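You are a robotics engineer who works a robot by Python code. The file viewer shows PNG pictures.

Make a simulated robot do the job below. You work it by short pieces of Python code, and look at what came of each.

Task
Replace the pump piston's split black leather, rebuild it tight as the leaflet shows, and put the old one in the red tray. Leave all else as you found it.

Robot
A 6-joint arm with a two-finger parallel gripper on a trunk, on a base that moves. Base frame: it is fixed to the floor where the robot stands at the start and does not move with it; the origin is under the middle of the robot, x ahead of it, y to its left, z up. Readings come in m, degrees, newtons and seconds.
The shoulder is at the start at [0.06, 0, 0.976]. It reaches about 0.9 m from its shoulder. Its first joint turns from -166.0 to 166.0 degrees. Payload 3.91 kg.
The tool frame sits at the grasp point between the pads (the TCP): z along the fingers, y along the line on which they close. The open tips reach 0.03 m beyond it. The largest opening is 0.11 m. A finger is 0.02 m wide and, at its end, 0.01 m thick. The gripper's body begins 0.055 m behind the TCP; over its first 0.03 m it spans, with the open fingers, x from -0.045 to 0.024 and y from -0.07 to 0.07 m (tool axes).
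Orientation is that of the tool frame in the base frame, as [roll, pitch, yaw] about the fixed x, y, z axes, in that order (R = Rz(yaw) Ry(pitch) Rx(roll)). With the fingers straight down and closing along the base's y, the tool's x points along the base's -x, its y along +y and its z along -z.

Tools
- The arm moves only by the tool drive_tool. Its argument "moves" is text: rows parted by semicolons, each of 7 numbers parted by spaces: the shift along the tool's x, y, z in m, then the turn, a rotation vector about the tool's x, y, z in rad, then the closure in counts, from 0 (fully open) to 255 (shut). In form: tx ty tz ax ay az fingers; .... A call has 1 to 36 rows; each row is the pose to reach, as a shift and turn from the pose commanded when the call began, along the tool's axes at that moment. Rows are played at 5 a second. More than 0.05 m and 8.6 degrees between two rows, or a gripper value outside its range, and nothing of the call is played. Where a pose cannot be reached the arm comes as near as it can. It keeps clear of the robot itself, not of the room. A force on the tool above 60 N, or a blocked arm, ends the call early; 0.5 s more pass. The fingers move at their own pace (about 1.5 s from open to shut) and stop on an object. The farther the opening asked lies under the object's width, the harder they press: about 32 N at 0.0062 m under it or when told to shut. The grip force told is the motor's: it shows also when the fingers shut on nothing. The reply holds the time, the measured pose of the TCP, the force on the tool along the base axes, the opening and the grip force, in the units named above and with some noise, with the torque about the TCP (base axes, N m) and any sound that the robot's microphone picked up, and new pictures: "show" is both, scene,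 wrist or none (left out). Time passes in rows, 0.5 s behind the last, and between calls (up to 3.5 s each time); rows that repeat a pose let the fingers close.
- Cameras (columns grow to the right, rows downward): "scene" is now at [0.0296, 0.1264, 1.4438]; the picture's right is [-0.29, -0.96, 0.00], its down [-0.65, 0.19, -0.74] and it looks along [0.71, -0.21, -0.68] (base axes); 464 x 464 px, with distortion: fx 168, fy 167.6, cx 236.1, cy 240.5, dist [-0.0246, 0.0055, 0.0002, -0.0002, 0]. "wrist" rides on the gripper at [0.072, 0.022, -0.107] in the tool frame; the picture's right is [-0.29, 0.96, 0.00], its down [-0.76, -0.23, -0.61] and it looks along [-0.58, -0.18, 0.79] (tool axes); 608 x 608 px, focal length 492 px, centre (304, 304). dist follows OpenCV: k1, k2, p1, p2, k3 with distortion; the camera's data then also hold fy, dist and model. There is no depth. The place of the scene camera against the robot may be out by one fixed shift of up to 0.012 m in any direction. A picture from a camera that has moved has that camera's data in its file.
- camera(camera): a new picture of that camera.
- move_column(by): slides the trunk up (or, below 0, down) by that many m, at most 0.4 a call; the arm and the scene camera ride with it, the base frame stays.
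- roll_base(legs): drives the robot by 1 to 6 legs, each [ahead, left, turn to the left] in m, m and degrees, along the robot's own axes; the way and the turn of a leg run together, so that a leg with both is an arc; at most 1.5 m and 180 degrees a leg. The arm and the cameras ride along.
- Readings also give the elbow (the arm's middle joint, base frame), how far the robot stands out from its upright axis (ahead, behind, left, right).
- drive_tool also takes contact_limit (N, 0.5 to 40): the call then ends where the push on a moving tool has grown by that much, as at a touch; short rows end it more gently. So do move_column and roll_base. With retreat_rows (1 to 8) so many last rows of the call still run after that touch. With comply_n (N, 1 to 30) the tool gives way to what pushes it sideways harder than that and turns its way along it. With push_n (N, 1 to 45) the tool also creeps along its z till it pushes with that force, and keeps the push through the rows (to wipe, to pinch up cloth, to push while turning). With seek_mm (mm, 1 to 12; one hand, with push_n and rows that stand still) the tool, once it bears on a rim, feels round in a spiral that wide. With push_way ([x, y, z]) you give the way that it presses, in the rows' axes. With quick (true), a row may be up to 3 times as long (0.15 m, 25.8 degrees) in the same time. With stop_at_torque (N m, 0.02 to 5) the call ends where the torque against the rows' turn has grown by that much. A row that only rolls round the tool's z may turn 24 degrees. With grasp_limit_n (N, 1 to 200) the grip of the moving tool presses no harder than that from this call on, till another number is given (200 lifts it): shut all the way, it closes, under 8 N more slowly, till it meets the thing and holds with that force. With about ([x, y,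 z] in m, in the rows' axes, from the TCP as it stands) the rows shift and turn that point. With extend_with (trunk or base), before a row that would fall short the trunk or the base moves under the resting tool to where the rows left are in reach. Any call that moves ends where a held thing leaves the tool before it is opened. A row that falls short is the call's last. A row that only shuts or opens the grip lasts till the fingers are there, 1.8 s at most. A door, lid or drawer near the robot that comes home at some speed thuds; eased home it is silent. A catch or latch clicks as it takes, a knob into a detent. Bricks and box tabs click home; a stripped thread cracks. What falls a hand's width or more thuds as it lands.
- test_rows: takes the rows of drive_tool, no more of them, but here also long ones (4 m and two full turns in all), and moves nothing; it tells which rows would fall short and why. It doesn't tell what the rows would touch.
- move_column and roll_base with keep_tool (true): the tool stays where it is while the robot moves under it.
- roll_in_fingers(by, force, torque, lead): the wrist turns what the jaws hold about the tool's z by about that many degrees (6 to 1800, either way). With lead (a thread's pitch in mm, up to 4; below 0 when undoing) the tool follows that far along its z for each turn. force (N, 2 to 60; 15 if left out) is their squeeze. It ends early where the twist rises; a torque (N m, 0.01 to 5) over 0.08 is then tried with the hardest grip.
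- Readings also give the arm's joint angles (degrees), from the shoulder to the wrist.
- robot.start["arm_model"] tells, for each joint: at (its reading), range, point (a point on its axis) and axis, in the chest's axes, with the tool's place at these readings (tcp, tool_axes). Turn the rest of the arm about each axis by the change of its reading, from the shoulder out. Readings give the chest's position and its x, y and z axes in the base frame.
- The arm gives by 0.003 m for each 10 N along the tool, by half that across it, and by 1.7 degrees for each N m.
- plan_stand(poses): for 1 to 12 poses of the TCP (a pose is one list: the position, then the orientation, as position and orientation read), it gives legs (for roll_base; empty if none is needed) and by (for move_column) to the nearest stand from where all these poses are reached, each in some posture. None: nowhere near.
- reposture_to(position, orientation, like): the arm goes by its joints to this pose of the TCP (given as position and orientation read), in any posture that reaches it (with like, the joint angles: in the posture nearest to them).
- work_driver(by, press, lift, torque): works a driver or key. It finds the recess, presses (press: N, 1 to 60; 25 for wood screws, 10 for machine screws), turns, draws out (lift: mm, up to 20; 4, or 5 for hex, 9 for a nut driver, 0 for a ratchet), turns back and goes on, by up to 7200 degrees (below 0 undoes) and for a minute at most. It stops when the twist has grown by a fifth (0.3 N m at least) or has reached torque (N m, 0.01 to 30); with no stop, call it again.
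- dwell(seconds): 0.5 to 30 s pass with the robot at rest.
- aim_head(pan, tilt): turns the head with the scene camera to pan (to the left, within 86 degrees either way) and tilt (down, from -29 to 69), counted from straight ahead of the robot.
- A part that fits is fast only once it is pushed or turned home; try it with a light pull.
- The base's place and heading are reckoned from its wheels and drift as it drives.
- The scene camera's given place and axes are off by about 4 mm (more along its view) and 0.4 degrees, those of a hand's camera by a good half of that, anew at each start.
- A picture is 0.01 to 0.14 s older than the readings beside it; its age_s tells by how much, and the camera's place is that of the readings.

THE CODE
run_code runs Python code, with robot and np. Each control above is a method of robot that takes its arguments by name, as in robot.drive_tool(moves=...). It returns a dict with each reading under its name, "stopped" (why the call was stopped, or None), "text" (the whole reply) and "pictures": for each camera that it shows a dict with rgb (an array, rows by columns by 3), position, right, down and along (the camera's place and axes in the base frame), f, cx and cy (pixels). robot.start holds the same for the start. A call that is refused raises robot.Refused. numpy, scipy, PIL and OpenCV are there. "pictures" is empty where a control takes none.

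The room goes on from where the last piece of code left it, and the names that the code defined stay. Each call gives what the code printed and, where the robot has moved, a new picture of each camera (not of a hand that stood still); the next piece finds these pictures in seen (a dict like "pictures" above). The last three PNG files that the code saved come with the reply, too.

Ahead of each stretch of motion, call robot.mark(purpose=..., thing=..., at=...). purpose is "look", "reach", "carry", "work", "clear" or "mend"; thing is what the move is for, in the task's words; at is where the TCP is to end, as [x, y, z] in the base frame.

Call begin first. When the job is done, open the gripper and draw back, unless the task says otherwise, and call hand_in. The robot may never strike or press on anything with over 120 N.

Request:
begin()

```text
The code runs in /workdir/runs/start0.
time_s: 0.0
position: [0.4162, -0.1369, 1.0782]
orientation: [179.9, -0.1, -180.0]
ft_force: [-0.2, 0.4, -0.2]
wrist_torque: [-0.03, 0.0, 0.0]
width: 0.1099
gripper_force: 0.0
joint angles: [20.9, 12.4, 0.0, 81.8, 0.0, 85.8, -20.9]
elbow: [0.105, -0.0144, 1.3366]
trunk travel left (down, up): [-0.416, 0.174]
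robot x, y, heading: [-0.0006, -0.0001, 0.1]
stands out: [0.467, 0.296, 0.296, 0.296]
chest position: [0.0009, 0.0004, 0.9757]
chest axes: [[1.0, 0.0, -0.0004], [0.0, 1.0, -0.0002], [0.0004, 0.0002, 1.0]]
head pan, tilt: [-16.7, 42.5]
at 0 s; pictures: scene, wrist
```

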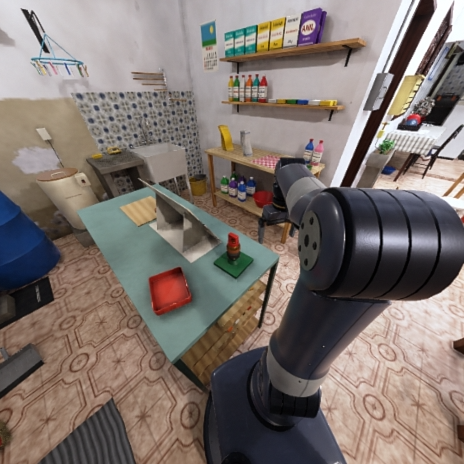

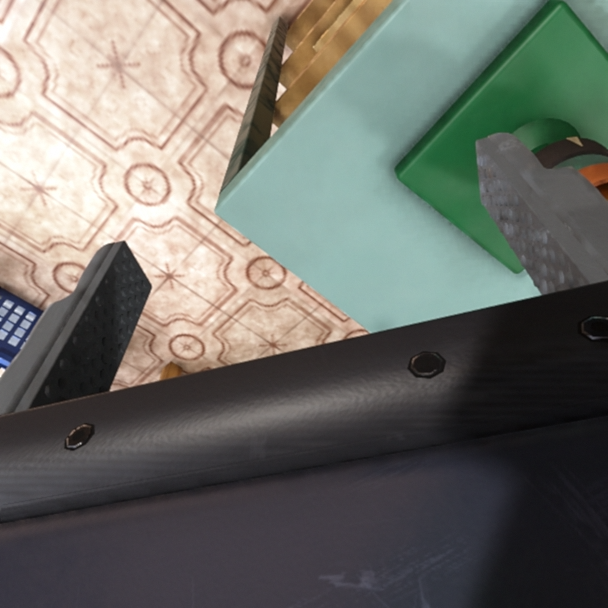

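```python
from PIL import Image
import cv2, json
s=robot.start
print({k:v for k,v in s.items() if k not in('pictures',)})
for k,p in s['pictures'].items():
    print(k,{a:b for a,b in p.items() if a!='rgb'})
def crop(p,x0,y0,x1,y1,sc,name):
    im=Image.fromarray(p['rgb'] if isinstance(p,dict) else p).crop((x0,y0,x1,y1)).resize((int((x1-x0)*sc),int((y1-y0)*sc)),Image.BICUBIC); im.save(name)
crop(s['pictures']['scene'],70,160,300,370,4,'a.png')
```

```text
{'stopped': None, 'text': 'time_s: 0.0\nposition: [0.4162, -0.1369, 1.0782]\norientation: [179.9, -0.1, -180.0]\nft_force: [-0.2, 0.4, -0.2]\nwrist_torque: [-0.03, 0.0, 0.0]\nwidth: 0.1099\ngripper_force: 0.0\njoint angles: [20.9, 12.4, 0.0, 81.8, 0.0, 85.8, -20.9]\nelbow: [0.105, -0.0144, 1.3366]\ntrunk travel left (down, up): [-0.416, 0.174]\nrobot x, y, heading: [-0.0006, -0.0001, 0.1]\nstands out: [0.467, 0.296, 0.296, 0.296]\nchest position: [0.0009, 0.0004, 0.9757]\nchest axes: [[1.0, 0.0, -0.0004], [0.0, 1.0, -0.0002], [0.0004, 0.0002, 1.0]]\nhead pan, tilt: [-16.7, 42.5]', 'time_s': 0.0, 'position': [0.4162, -0.1369, 1.0782], 'orientation': [179.9, -0.1, -180.0], 'ft_force': [-0.2, 0.4, -0.2], 'wrist_torque': [-0.03, 0.0, 0.0], 'width': 0.1099, 'gripper_force': 0.0, 'joint angles': [20.9, 12.4, 0.0, 81.8, 0.0, 85.8, -20.9], 'elbow': [0.105, -0.0144, 1.3366], 'trunk travel left (down, up)': [-0.416, 0.174], 'robot x, y, heading': [-0.0006, -0.0001, 0.1], 'stands out': [0.467, 0.296, 0.296, 0.296], 'chest position': [0.0009, 0.0004, 0.9757], 'chest axes': [[1.0, 0.0, -0.0004], [0.0, 1.0, -0.0002], [0.0004, 0.0002, 1.0]], 'head pan, tilt': [-16.7, 42.5], 'arm_model': {'at': [20.87, 12.39, 0.0, 81.83, 0.0, 85.78, -20.87], 'range': [[-164.0, 164.0], [-84.0, 118.0], [0.0, 0.0], [2.0, 152.0], [-164.0, 164.0], [-115.0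, 115.0], [-172.0, 172.0]], 'point': [[0.0597, -0.0002, -0.1654], [0.0596, -0.0002, 0.0002], [0.0815, -0.0086, 0.1068], [0.1051, -0.0177, 0.3622], [0.2033, -0.0551, 0.3244], [0.4162, -0.1362, 0.3076], [0.4162, -0.1362, 0.2376]], 'axis': [[0.0004, 0.0002, -1.0], [0.3562, 0.9344, 0.0003], [0.0, 0.0, 0.0], [0.3562, 0.9344, 0.0003], [0.9319, -0.3552, -0.0733], [0.3562, 0.9344, 0.0002], [0.0003, 0.0001, -1.0]], 'slides': [False, False, False, False, False, False, False], 'tcp': [0.4163, -0.1362, 0.1026], 'tool_axes': [[-1.0, 0.0, -0.0003], [0.0, 1.0, 0.0001], [0.0003, 0.0001, -1.0]]}}
scene {'position': array([0.0296, 0.1264, 1.4438]), 'right': array([-2.866e-01, -9.581e-01,  3.000e-04]), 'down': array([-0.6478,  0.1936, -0.7368]), 'along': array([ 0.7058, -0.2113, -0.6761]), 'f': 168.0, 'cx': 236.1, 'cy': 240.5, 'fy': 167.6, 'dist': array([-0.0246,  0.0055,  0.0002, -0.0002,  0.    ]), 'model': 'radial', 'age_s': 0.023}
wrist {'position': array([ 0.3445, -0.1147,  1.1844]), 'right': array([ 2.907e-01,  9.568e-01, -3.000e-04]), 'down': array([ 0.7604, -0.2309,  0.607 ]), 'along': array([ 0.5808, -0.1767, -0.7946]), 'f': 492.1, 'cx': 304.0, 'cy': 304.0, 'age_s': 0.025}
at 0 s; pictures: a.png
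```

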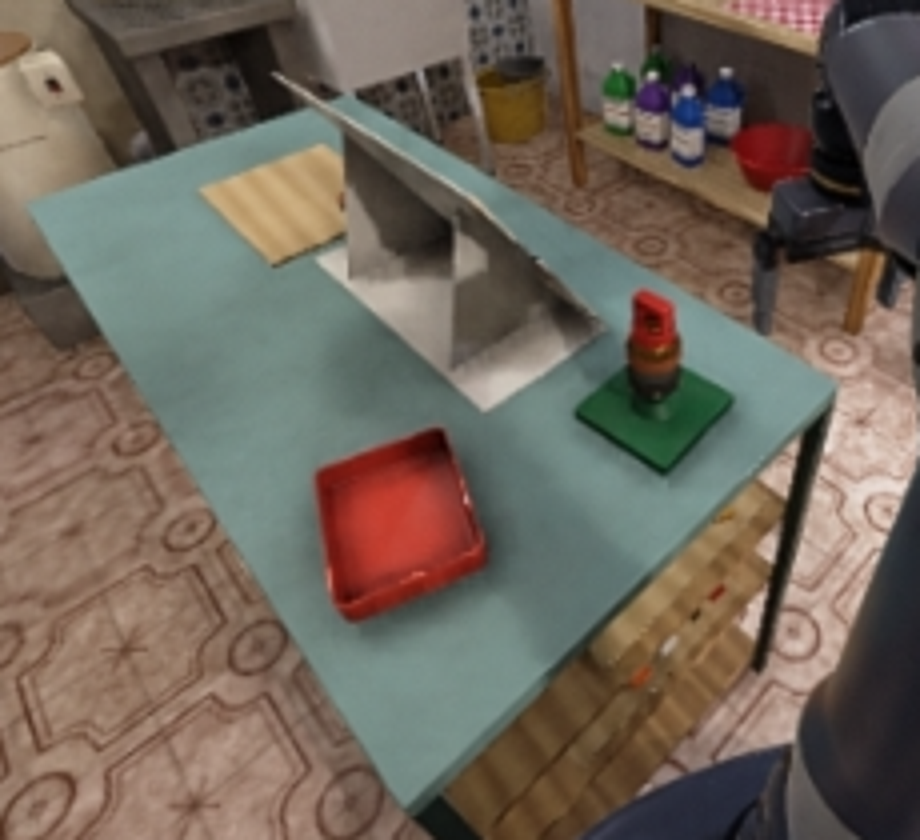

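```python
def ray(p,u,v):
    if 'dist' in p:
        K=np.array([[p['f'],0,p['cx']],[0,p['fy'],p['cy']],[0,0,1]])
        x,y=cv2.undistortPointsIter(np.array([[[u,v]]],float),K,np.array(p['dist']),None,None,(3,50,1e-9))[0,0]
    else:
        x,y=(u-p['cx'])/p['f'],(v-p['cy'])/p['f']
    d=np.array(p['right'])*x+np.array(p['down'])*y+np.array(p['along'])
    return np.array(p['position']),d/np.linalg.norm(d)
def proj(p,X):
    d=np.array(X,float)-p['position']; c=np.array([d@p['right'],d@p['down'],d@p['along']])
    x,y=c[0]/c[2],c[1]/c[2]
    if 'dist' in p:
        k1,k2,p1,p2,k3=p['dist']; r2=x*x+y*y; g=1+k1*r2+k2*r2*r2+k3*r2**3
        x,y=x*g+2*p1*x*y+p2*(r2+2*x*x),y*g+p1*(r2+2*y*y)+2*p2*x*y
        return np.array([p['f']*x+p['cx'],p['fy']*y+p['cy']])
    return np.array([p['f']*x+p['cx'],p['f']*y+p['cy']])
def onz(p,u,v,z):
    o,d=ray(p,u,v); return o+d*(z-o[2])/d[2]
def tri(*obs):
    A=np.zeros((3,3));b=np.zeros(3);R=[]
    for p,u,v in obs:
        o,d=ray(p,u,v);M=np.eye(3)-np.outer(d,d);A+=M;b+=M@o;R.append((o,M))
    X=np.linalg.solve(A,b)
    return X.round(4),[round(float(np.linalg.norm(M@(X-o))),4) for o,M in R]
np.set_printoptions(precision=4,suppress=True)
S0=s['pictures']['scene'];W0=s['pictures']['wrist']
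print(tri((S0,70+836/4,160+385/4),(W0,217,209)))
print(tri((S0,70+733/4,160+397/4),(W0,396,170)))
print(tri((S0,70+664/4,160+468/4),(W0,560,0)))
```

```text
(array([ 0.4868, -0.2255,  0.8467]), [0.001, 0.001])
(array([ 0.4868, -0.0925,  0.8679]), [0.0013, 0.0013])
(array([0.4157, 0.0104, 0.8704]), [0.0009, 0.0009])
at 0 s; pictures: none, as the robot has not moved
```

```python
for n,(u,v),z in [('c near right',(836,385),.85),('c near left',(410,812),.85),('far left',(28,205),.85),('far right',(345,93),.85),('green',(655,410),.868),('tray',(400,530),.86),
  ('board a',(200,190),.86),('board b',(323,144),.86),('board c',(275,265),.86),('stand a',(487,410),.85),('stand b',(603,328),.85),('stand c',(316,260),.85),('shelf leg',(580,185),0),('shelf leg2',(853,330),0),('bucket',(512,140),0),('leg',(760,672),0)]:
    print(n,onz(S0,70+u/4,160+v/4,z))
crop(S0,0,0,464,464,2,'a.png')
```

```text
c near right [ 0.4849 -0.2227  0.85  ]
c near left [0.1927 0.2721 0.85  ]
far left [1.2248 0.8651 0.85  ]
far right [1.5279 0.3807 0.85  ]
green [ 0.4951 -0.0021  0.868 ]
tray [0.4272 0.2734 0.86  ]
board a [1.1709 0.5891 0.86  ]
board b [1.2796 0.4033 0.86  ]
board c [0.9139 0.4421 0.86  ]
stand a [0.5645 0.1783 0.85  ]
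stand b [0.6612 0.0203 0.85  ]
stand c [0.9244 0.3907 0.85  ]
shelf leg [ 2.4328 -0.2321  0.    ]
shelf leg2 [ 1.3314 -0.8823  0.    ]
bucket [ 2.9062 -0.0136  0.    ]
leg [ 0.47   -0.2088  0.    ]
at 0 s; pictures: a.png
```

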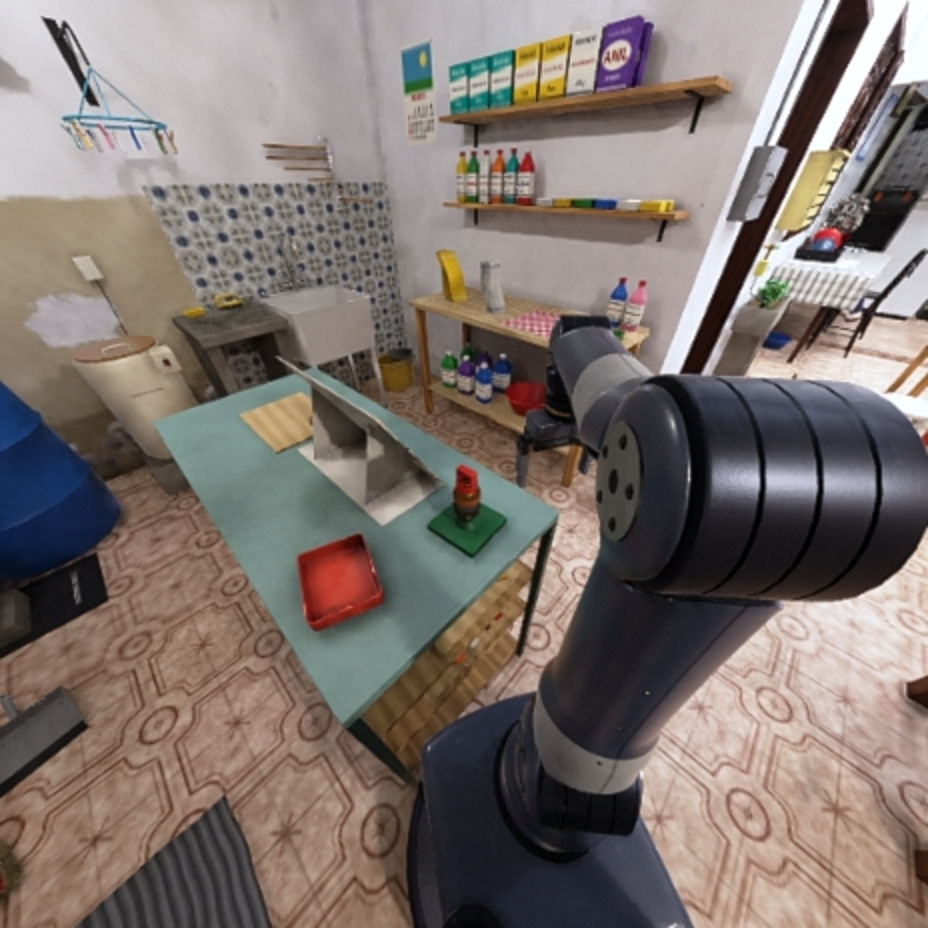

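```python
A=np.array([0.486,-0.224]);U=np.array([np.cos(np.radians(30)),np.sin(np.radians(30))]);V=np.array([-U[1],U[0]])
def ab(X): d=np.array(X[:2])-A; return np.array([d@U,d@V])
def xy(a,b): return A+a*U+b*V
robot.mark(purpose="look",thing="way to the leaflet",at=s['position'])
r=robot.aim_head(pan=-75,tilt=42)
S1=r['pictures']['scene']
crop(S1,0,0,464,464,2,'a.png')
```

```text
at 2 s; pictures: scene, wrist, a.png
```

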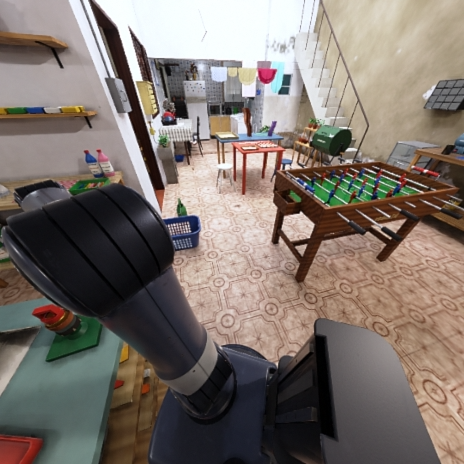

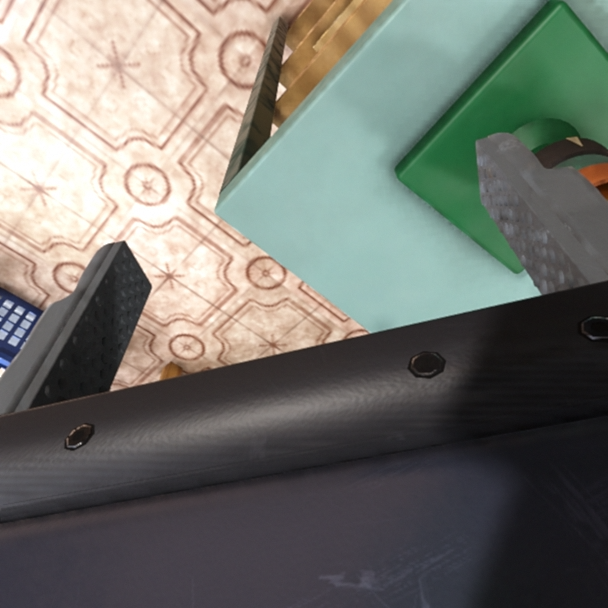

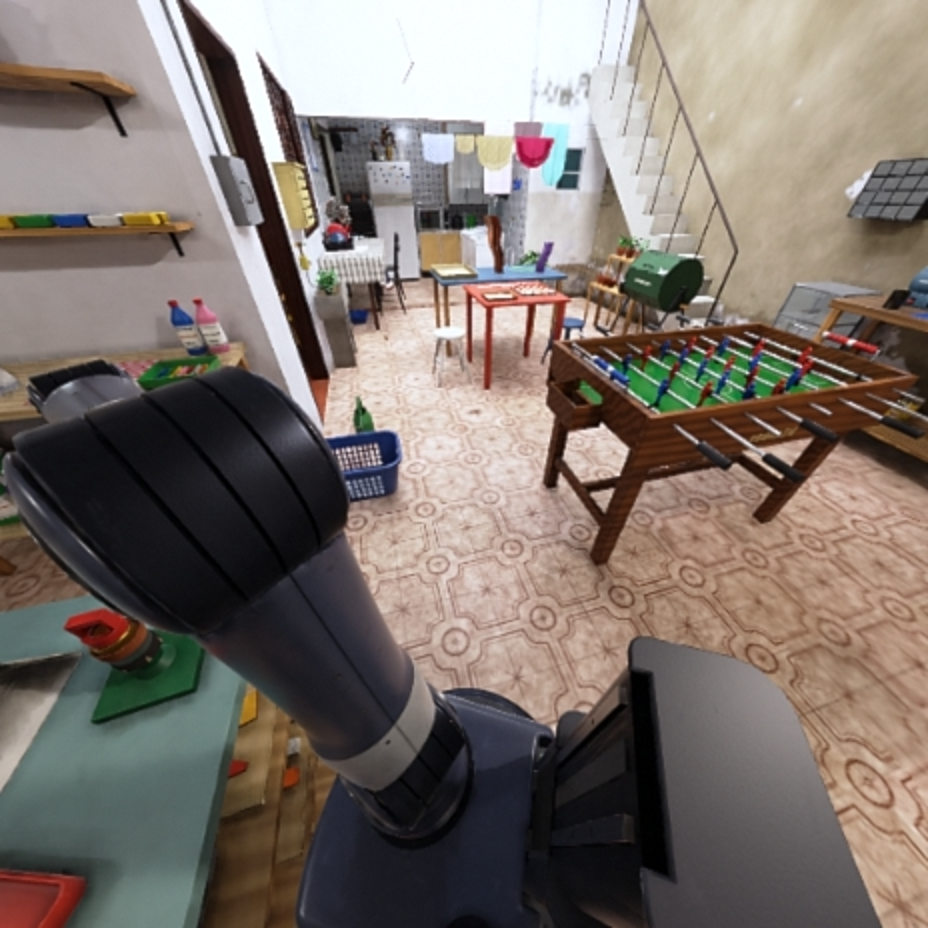

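```python
for n,(u,v),z in [('basket br',(393,494),0),('basket bl',(350,502),0),('basket top r',(402,456),.27),('foos leg',(598,562),0),('foos leg2',(550,487),0),('rod',(730,467),.8),('rod2',(805,480),.8),('bench leg',(8,572),0)]:
    X=onz(S1,u/2,v/2,z);print(n,X,ab(X))
for n,(u,v),z in [('basket W',(40,312),0.0),('basket W',(0,290),0.0),('bench leg W',(172,368),0)]:
    X=onz(W0,u,v,z);print(n,X,ab(X))
print(tri((S0,70+653/4,160+297/4),(S1,85/2,618/2)))
crop(S1,0,280,160,440,6,'a.png')
crop(S0,205,220,265,280,14,'b.png')
```

```text
basket br [ 0.82   -1.2487  0.    ] [-0.2231 -1.0544]
basket bl [ 1.0416 -1.1175  0.    ] [ 0.0344 -1.0516]
basket top r [ 0.7438 -1.3043  0.27  ] [-0.3169 -1.0645]
foos leg [-0.3996 -1.0592  0.    ] [-1.1845 -0.2805]
foos leg2 [-0.1109 -1.5633  0.    ] [-1.1866 -0.8614]
rod [-0.5952 -0.8965  0.8   ] [-1.2726 -0.0418]
rod2 [-0.7955 -0.8883  0.8   ] [-1.4419  0.0655]
bench leg [ 2.4624 -0.2229  0.    ] [ 1.7122 -0.9872]
basket W [ 1.0045 -1.162   0.    ] [-0.02   -1.0716]
basket W [ 0.8984 -1.2254  0.    ] [-0.1436 -1.0735]
bench leg W [ 1.3404 -0.8817  0.    ] [ 0.4111 -0.9968]
(array([0.4768, 0.0037, 1.0477]), [0.0011, 0.0011])
at 2 s; pictures: a.png, b.png
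```

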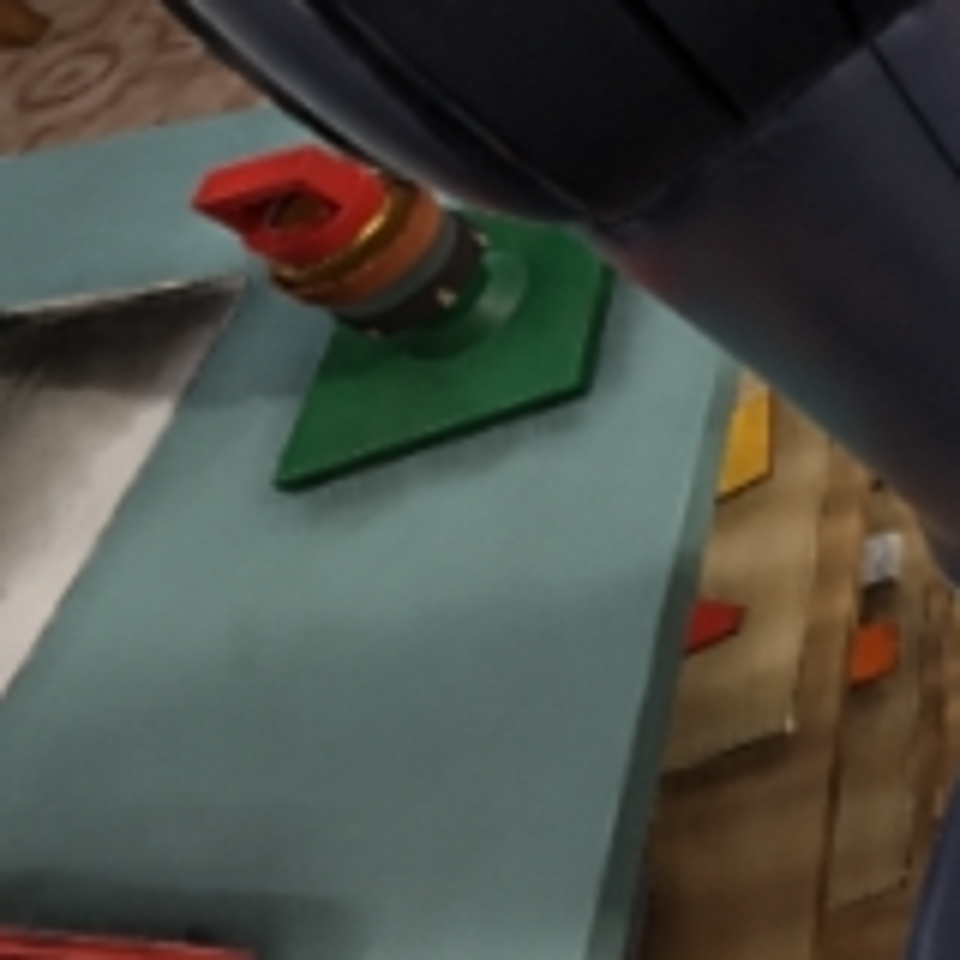

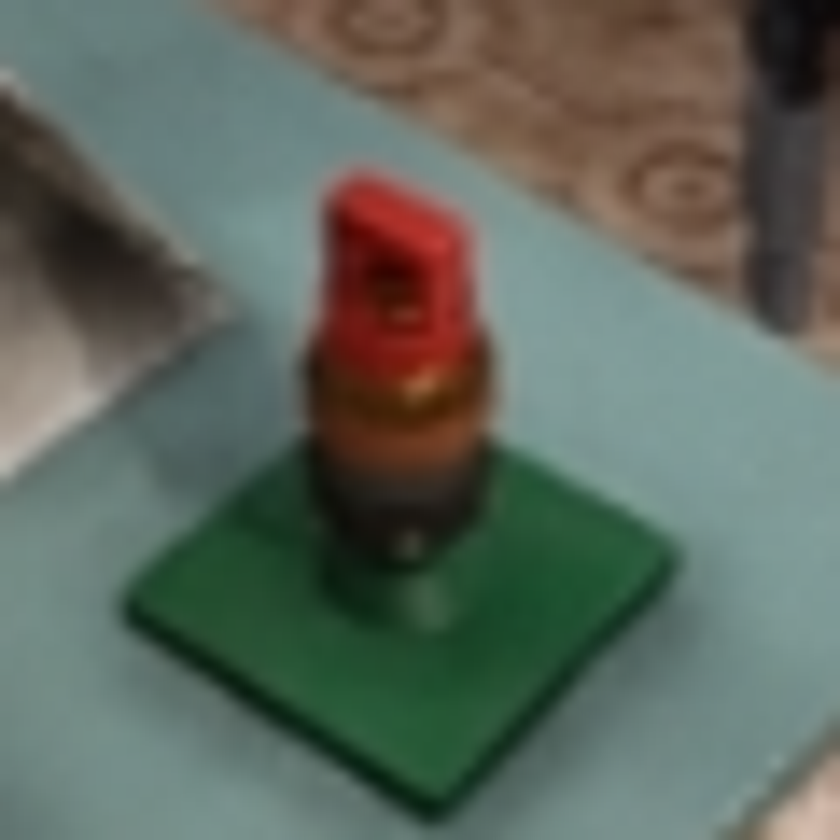

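```python
e=xy(0.686,-0.088)
robot.mark(purpose="look",thing="leaflet",at=[float(e[0]),float(e[1]),1.078])
r=robot.roll_base(legs=[[0.157,-0.414,0],[0.298,-0.517,90],[0.18,-0.312,0]])
print(r['text']); print(ab(r['robot x, y, heading']))
r=robot.aim_head(pan=10,tilt=42)
S2=r['pictures']['scene']
crop(S2,110,130,360,340,4,'a.png')
```

```text
time_s: 10.2
position: [1.1419, 0.0221, 1.078]
orientation: [179.9, 0.0, -92.5]
ft_force: [-0.2, -0.2, -1.1]
wrist_torque: [0.0, 0.01, -0.03]
width: 0.1099
gripper_force: 0.0
joint angles: [20.8, 12.4, 0.0, 81.8, 0.0, 85.8, -20.8]
elbow: [1.0103, -0.2829, 1.3369]
trunk travel left (down, up): [-0.416, 0.174]
robot x, y, heading: [0.9881, -0.386, 87.5]
stands out: [0.467, 0.296, 0.296, 0.296]
chest position: [0.9877, -0.3873, 0.975]
chest axes: [[0.0429, 0.9991, -0.0002], [-0.9991, 0.0429, -0.0004], [-0.0004, 0.0002, 1.0]]
head pan, tilt: [-75.1, 41.9]
cut short: leg 2
[ 0.3538 -0.3913]
at 12 s; pictures: scene, wrist, a.png
```

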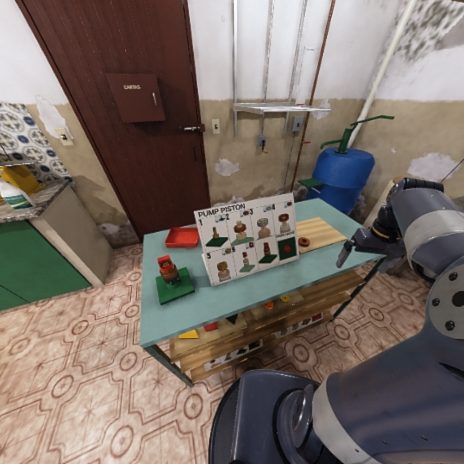

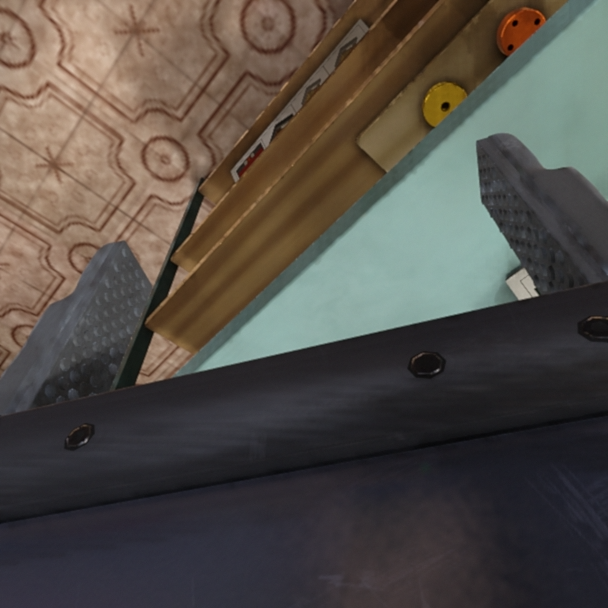

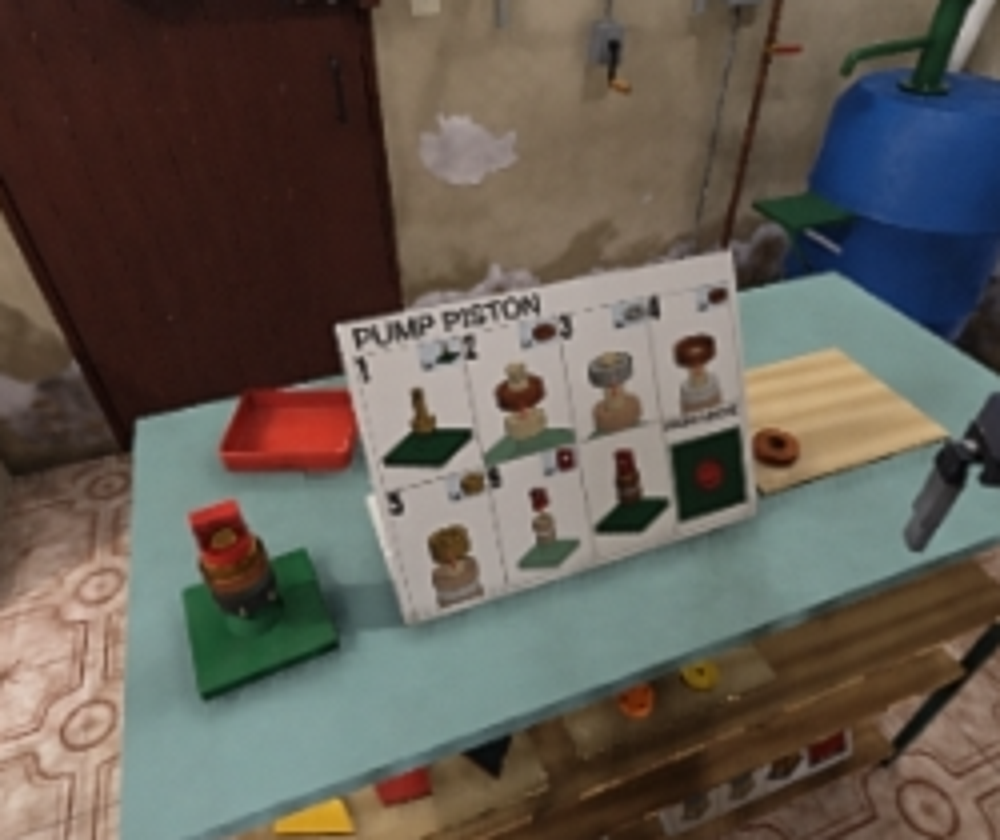

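```python
def avg(cam,n=8):
    ps=[robot.camera(camera=cam)['pictures'][cam] for _ in range(n)]
    p=dict(ps[-1]); p['rgbf']=np.mean([q['rgb'].astype(float) for q in ps],0); p['rgb']=p['rgbf'].round().astype(np.uint8)
    for k in('position','right','down','along'): p[k]=np.mean([q[k] for q in ps],0)
    return p
S2=avg('scene',8)
def cropL(p,x0,y0,x1,y1,sc,name,g=1.0):
    a=p['rgb'] if isinstance(p,dict) else p
    a=(255*(a/255.)**g).astype(np.uint8)
    Image.fromarray(a).crop((x0,y0,x1,y1)).resize((int((x1-x0)*sc),int((y1-y0)*sc)),Image.LANCZOS).save(name)
cropL(S2,190,185,320,295,9,'a.png',.7)
cropL(S2,145,245,205,310,14,'b.png',.7)
print({k:v for k,v in S2.items() if 'rgb' not in k})
```

```text
{'position': array([ 0.8206, -0.3474,  1.4448]), 'right': array([0.9915, 0.1303, 0.0001]), 'down': array([ 0.0872, -0.6629, -0.7436]), 'along': array([-0.0968,  0.7372, -0.6687]), 'f': 168.0, 'cx': 236.1, 'cy': 240.5, 'fy': 167.6, 'dist': array([-0.0246,  0.0055,  0.0002, -0.0002,  0.    ]), 'model': 'radial', 'age_s': 0.048}
at 12 s; pictures: a.png, b.png
```

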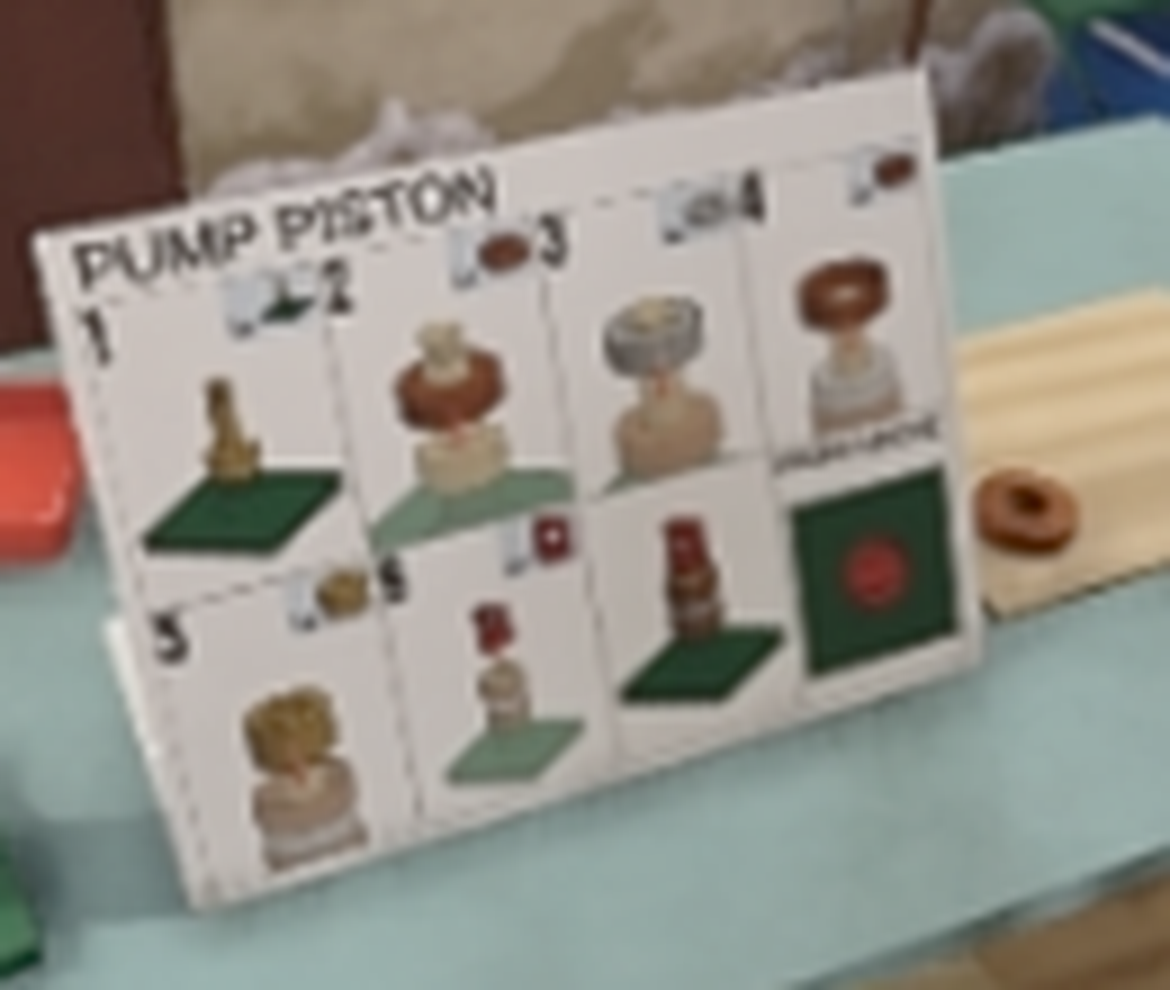

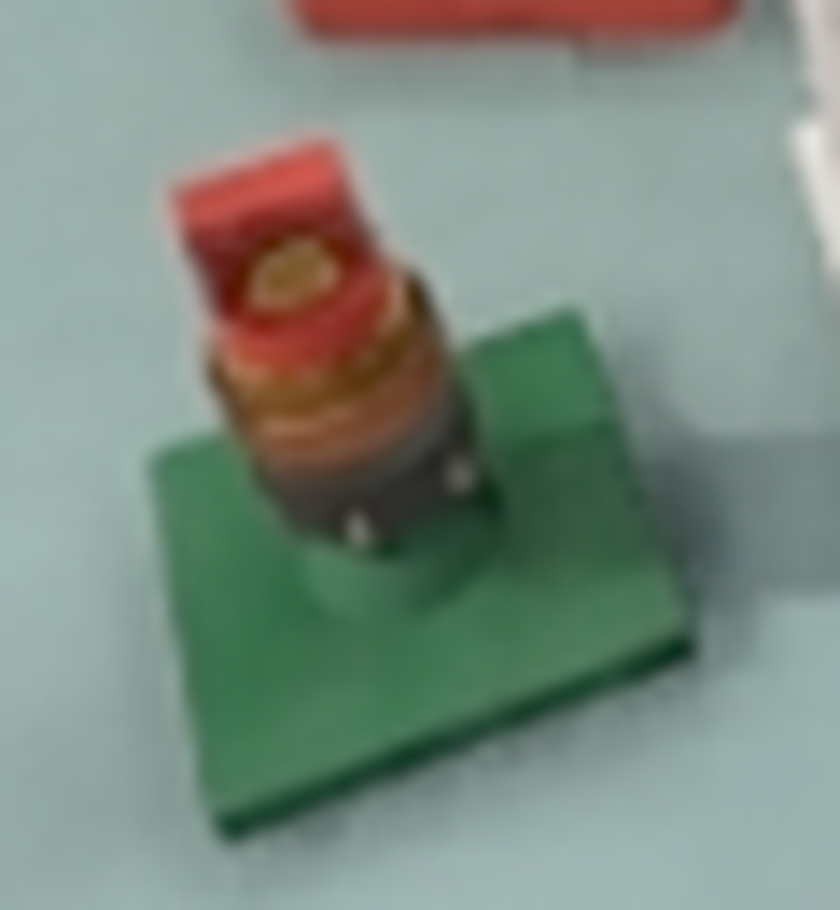

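```python
def P4(u,v): return (110+u/4,130+v/4)
for n,(u,v),z in [('c near left',(135,419),.85),('far left',(835,272),.85),('edge1',(300,807),.85),('edge2',(900,572),.85),('end',(122,800),.85),
  ('g1',(183,591),.868),('g2',(304,549),.868),('g3',(339,641),.868),('g4',(203,694),.868),('tray1',(249,390),.89),('tray2',(220,452),.89),('tray3',(352,452),.89),('tray2b',(224,470),.85),
  ('new',(776,443),.875),('board1',(762,493),.86),('board2',(951,434),.86),('board3',(835,348),.86),('leaf bl',(408,625),.85),('leaf br',(758,515),.85)]:
    X=onz(S2,*P4(u,v),z);print(n,X,ab(X))
print('top',tri((S0,205+400/14,220+210/14),(S2,145+255/14,245+175/14)))
print('leaf tl',tri((S0,70+465/4,160+200/4),(S2,*P4(335,323))))
print('leaf tr',tri((S0,70+275/4,160+73/4),(S2,*P4(731,250))))
print('g',tri((S0,70+733/4,160+397/4),(S2,*P4(203,694))))
print('c',tri((S0,70+410/4,160+812/4),(S2,*P4(135,419))))
```

```text
c near left [0.2207 0.289  0.85  ] [0.0268 0.5769]
far left [1.2834 0.8595 0.85  ] [1.2323 0.5396]
edge1 [ 0.6256 -0.1633  0.85  ] [ 0.1513 -0.0173]
edge2 [1.1927 0.1531 0.85  ] [ 0.8006 -0.0268]
end [ 0.4757 -0.1788  0.85  ] [0.0137 0.0443]
g1 [0.4376 0.0161 0.868 ] [0.0782 0.2322]
g2 [0.5429 0.0862 0.868 ] [0.2044 0.2402]
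g3 [ 0.6161 -0.0185  0.868 ] [0.2154 0.1129]
g4 [ 0.51   -0.0881  0.868 ] [0.0887 0.1057]
tray1 [0.3831 0.3239 0.89  ] [0.1848 0.526 ]
tray2 [0.3989 0.2009 0.89  ] [0.137  0.4116]
tray3 [0.559 0.222 0.89 ] [0.2862 0.3498]
tray2b [0.3885 0.2091 0.85  ] [0.1321 0.4239]
new [1.0807 0.3239 0.875 ] [0.789  0.1772]
board1 [1.0555 0.2465 0.86  ] [0.7285 0.1227]
board2 [1.3242 0.3909 0.86  ] [1.0333 0.1134]
board3 [1.2168 0.5815 0.86  ] [1.0356 0.3322]
leaf bl [0.6736 0.0189 0.85  ] [0.284  0.1166]
leaf br [1.0493 0.219  0.85  ] [0.7093 0.102 ]
top (array([ 0.5179, -0.0017,  1.0146]), [0.008, 0.008])
leaf tl (array([0.5958, 0.1537, 1.1117]), [0.0057, 0.0057])
leaf tr (array([0.9764, 0.3624, 1.1088]), [0.0038, 0.0038])
g (array([ 0.5009, -0.0899,  0.8575]), [0.0073, 0.0073])
c (array([0.2047, 0.2875, 0.8365]), [0.0138, 0.0138])
at 12 s; pictures: none, as the robot has not moved
```

```python
from scipy.spatial.transform import Rotation as Rot
def Rof(o): return Rot.from_euler('xyz',o,degrees=True).as_matrix()
rr=robot.camera(camera='wrist'); print(rr.keys())
W=avg('wrist',4)
def toolcam(p,r):
    R=Rof(r['orientation']);t=np.array(r['position'])
    q=dict(p);q['position']=R.T@(p['position']-t)
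    for k in('right','down','along'):q[k]=R.T@p[k]
    return q
Wt=toolcam(W,r);print({k:v for k,v in Wt.items() if 'rgb' not in k})
print({k:v for k,v in toolcam(W0,s).items() if 'rgb' not in k})
def onplane(p,u,v,ax,val):
    o,d=ray(p,u,v);return o+d*(val-o[ax])/d[ax]
for u,v,y in[(123,241,-.055),(151,286,-.055),(477,141,.055),(481,203,.055)]: print(onplane(Wt,u,v,1,y))
cropL(W,0,100,608,440,2,'a.png',.7)
cropL(S2,320,170,440,290,8,'b.png',.6)
```

```text
dict_keys(['stopped', 'text', 'taken', 'pictures'])
{'position': array([ 0.0707,  0.0229, -0.1071]), 'right': array([-0.2901,  0.957 ,  0.002 ]), 'down': array([-0.7607, -0.2293, -0.6073]), 'along': array([-0.5807, -0.1776,  0.7945]), 'f': 492.1, 'cx': 304.0, 'cy': 304.0, 'age_s': 0.051}
{'position': array([ 0.0719,  0.0224, -0.106 ]), 'right': array([-0.2907,  0.9568,  0.0015]), 'down': array([-0.7593, -0.2298, -0.6087]), 'along': array([-0.5822, -0.1781,  0.7933]), 'f': 492.1, 'cx': 304.0, 'cy': 304.0, 'age_s': 0.025}
[ 0.012  -0.055   0.0287]
[-0.0066 -0.055   0.0292]
[0.0118 0.055  0.0291]
[-0.0088  0.055   0.031 ]
at 12 s; pictures: a.png, b.png
```

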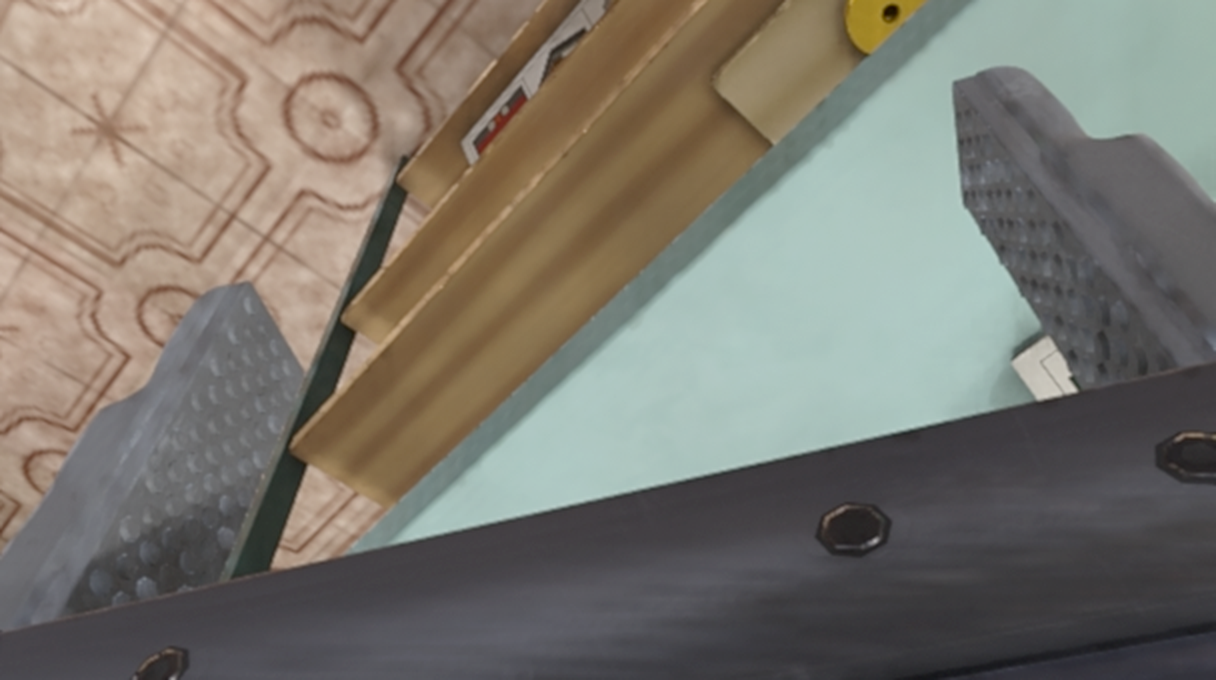

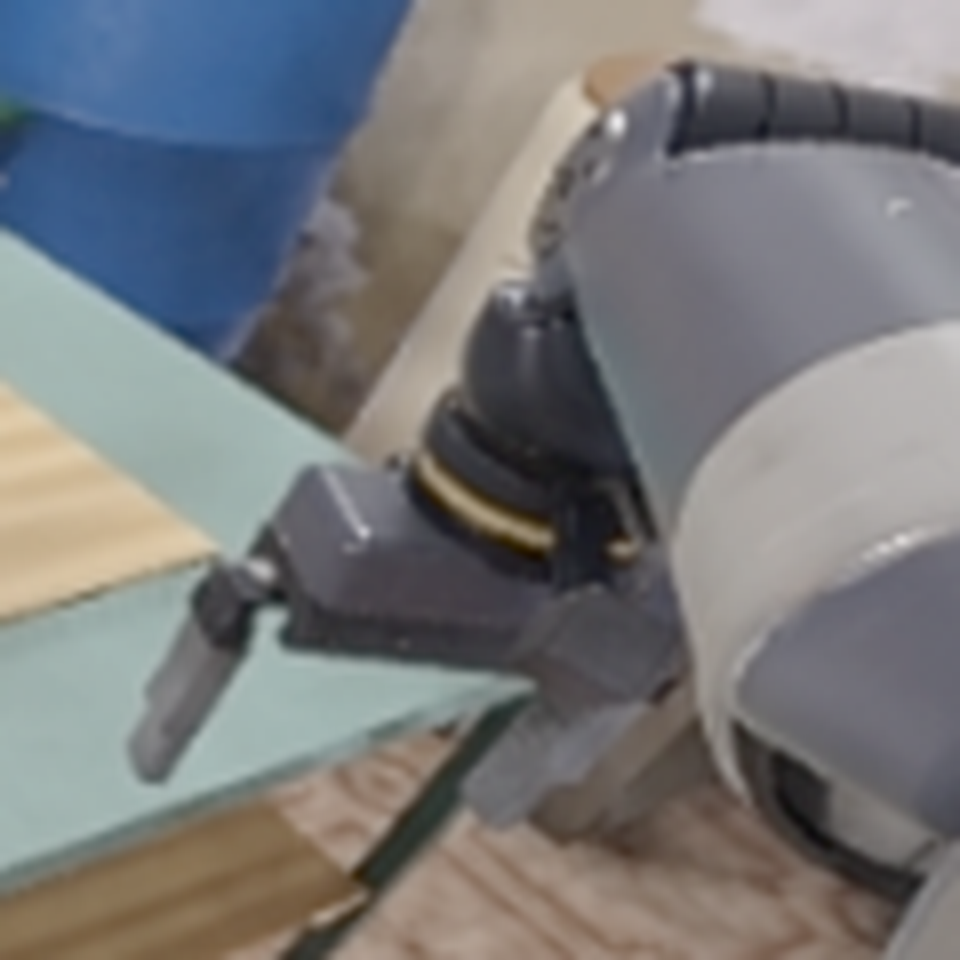

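```python
e=xy(0.275,0.08)
robot.mark(purpose="reach",thing="pump piston's red nut",at=[float(e[0]),float(e[1]),1.078])
r=robot.roll_base(legs=[[0.048,-0.027,64.5]])
print(r['stopped']);print(r['text']); print(ab(r['robot x, y, heading']))
S3=avg('scene',6);W3=avg('wrist',4)
cropL(S3,150,130,400,340,4,'a.png',.8)
cropL(W3,0,0,608,440,2,'b.png',.8)
```

```text
None
time_s: 15.3
position: [0.6921, -0.0117, 1.0778]
orientation: [-179.9, -0.1, -29.7]
ft_force: [0.2, 0.0, -0.7]
wrist_torque: [-0.03, -0.01, -0.02]
width: 0.1099
gripper_force: 0.0
joint angles: [20.8, 12.4, 0.0, 81.8, -0.1, 85.8, -20.8]
elbow: [0.9049, -0.2636, 1.3403]
trunk travel left (down, up): [-0.416, 0.174]
robot x, y, heading: [0.9865, -0.335, 150.3]
stands out: [0.467, 0.296, 0.296, 0.296]
chest position: [0.9868, -0.3365, 0.9759]
chest axes: [[-0.8697, 0.4935, -0.0003], [-0.4935, -0.8697, -0.0004], [-0.0004, -0.0002, 1.0]]
head pan, tilt: [10.0, 41.9]
[ 0.3779 -0.3464]
at 15 s; pictures: scene, wrist, a.png, b.png
```

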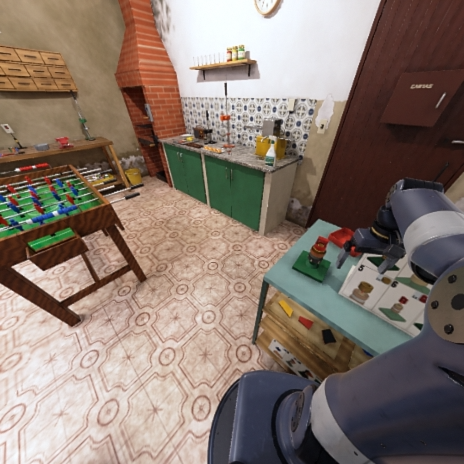

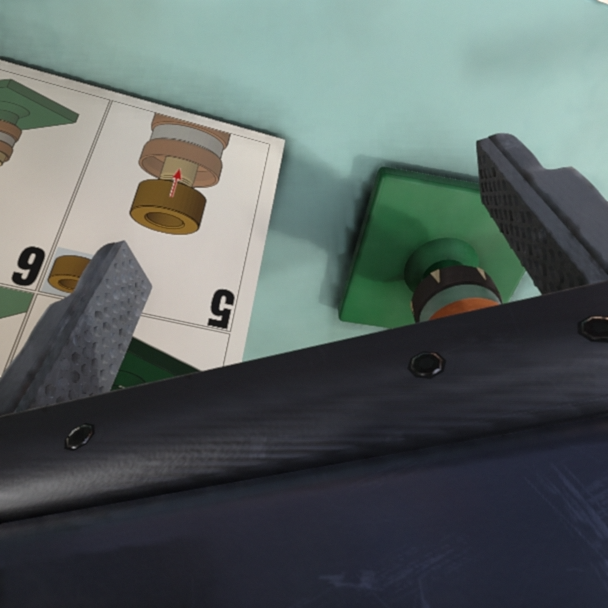

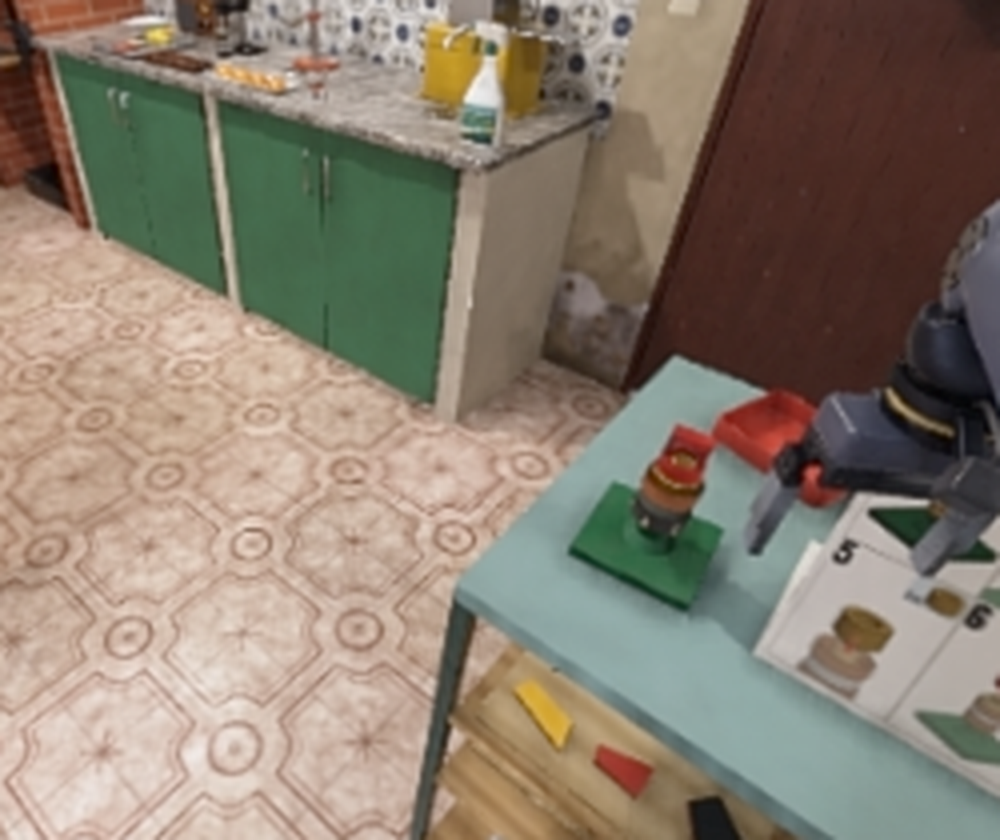

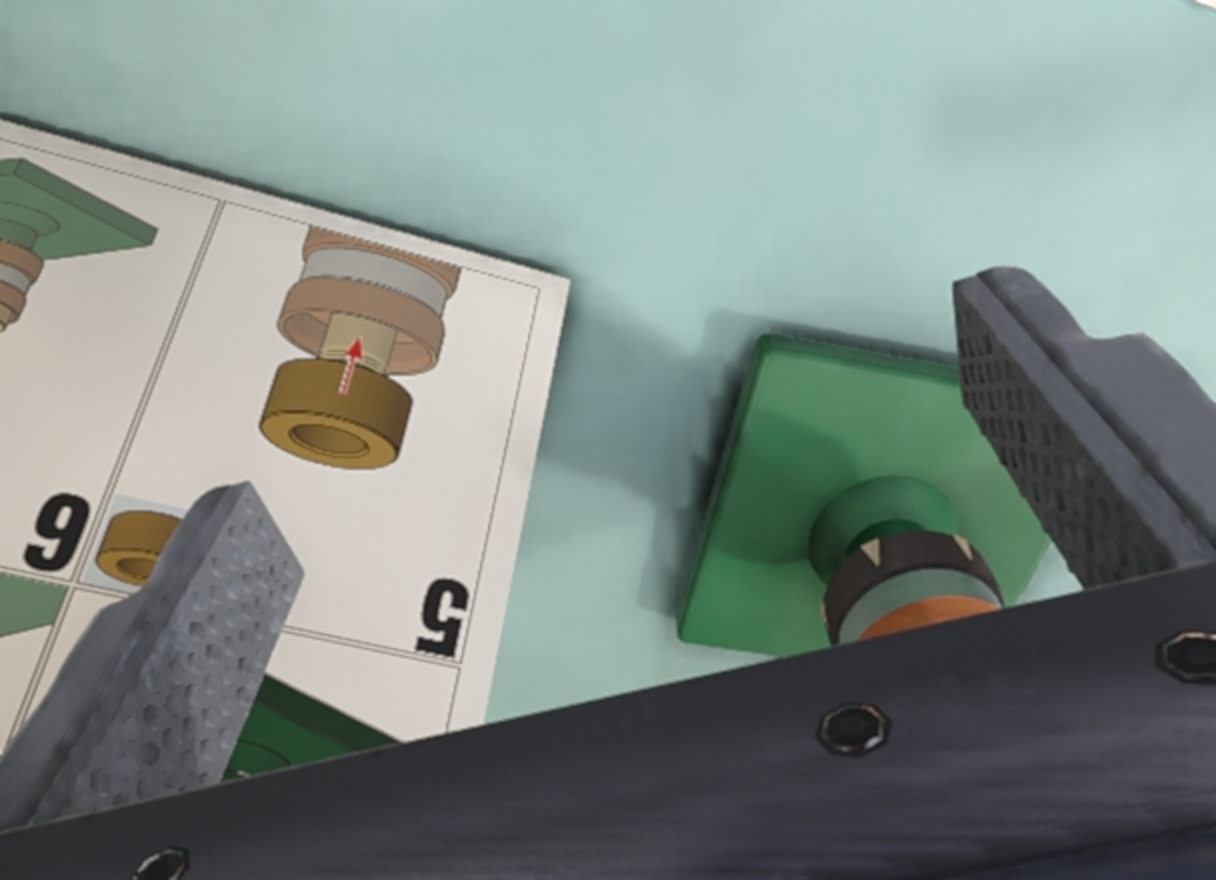

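```python
def Q4(u,v): return (150+u/4,130+v/4)
print(tri((S3,*Q4(686,603)),(W3,764/2,343/2)))
print(tri((S3,*Q4(722,531)),(W3,679/2,638/2)))
print(tri((S3,*Q4(756,653)),(W3,570/2,279/2)))
for q in [(686,603),(722,531),(571,549),(614,483)]: print(onz(S3,*Q4(*q),.862))
print('corner',onz(S3,*Q4(457,583),.85),ab(onz(S3,*Q4(457,583),.85)),ab(onz(S3,*Q4(674,355),.85)),ab(onz(S3,*Q4(815,830),.85)))
cropL(S3,290,220,370,290,14,'a.png',.7)
Image.fromarray(W3['rgb'][60:340,0:300]).rotate(180).resize((1200,1120),Image.LANCZOS).save('b.png')
```

```text
(array([ 0.6206, -0.0089,  0.873 ]), [0.0022, 0.0022])
(array([0.5567, 0.0929, 0.8782]), [0.0049, 0.0049])
(array([0.6825, 0.0236, 0.8623]), [0.0058, 0.0058])
[ 0.6182 -0.0006  0.862 ]
[0.5532 0.1054 0.862 ]
[ 0.517  -0.0722  0.862 ]
[0.4469 0.036  0.862 ]
corner [ 0.508  -0.2064  0.85  ] [0.0279 0.0043] [0.0481 0.5868] [ 0.3871 -0.0134]
at 15 s; pictures: a.png, b.png
```

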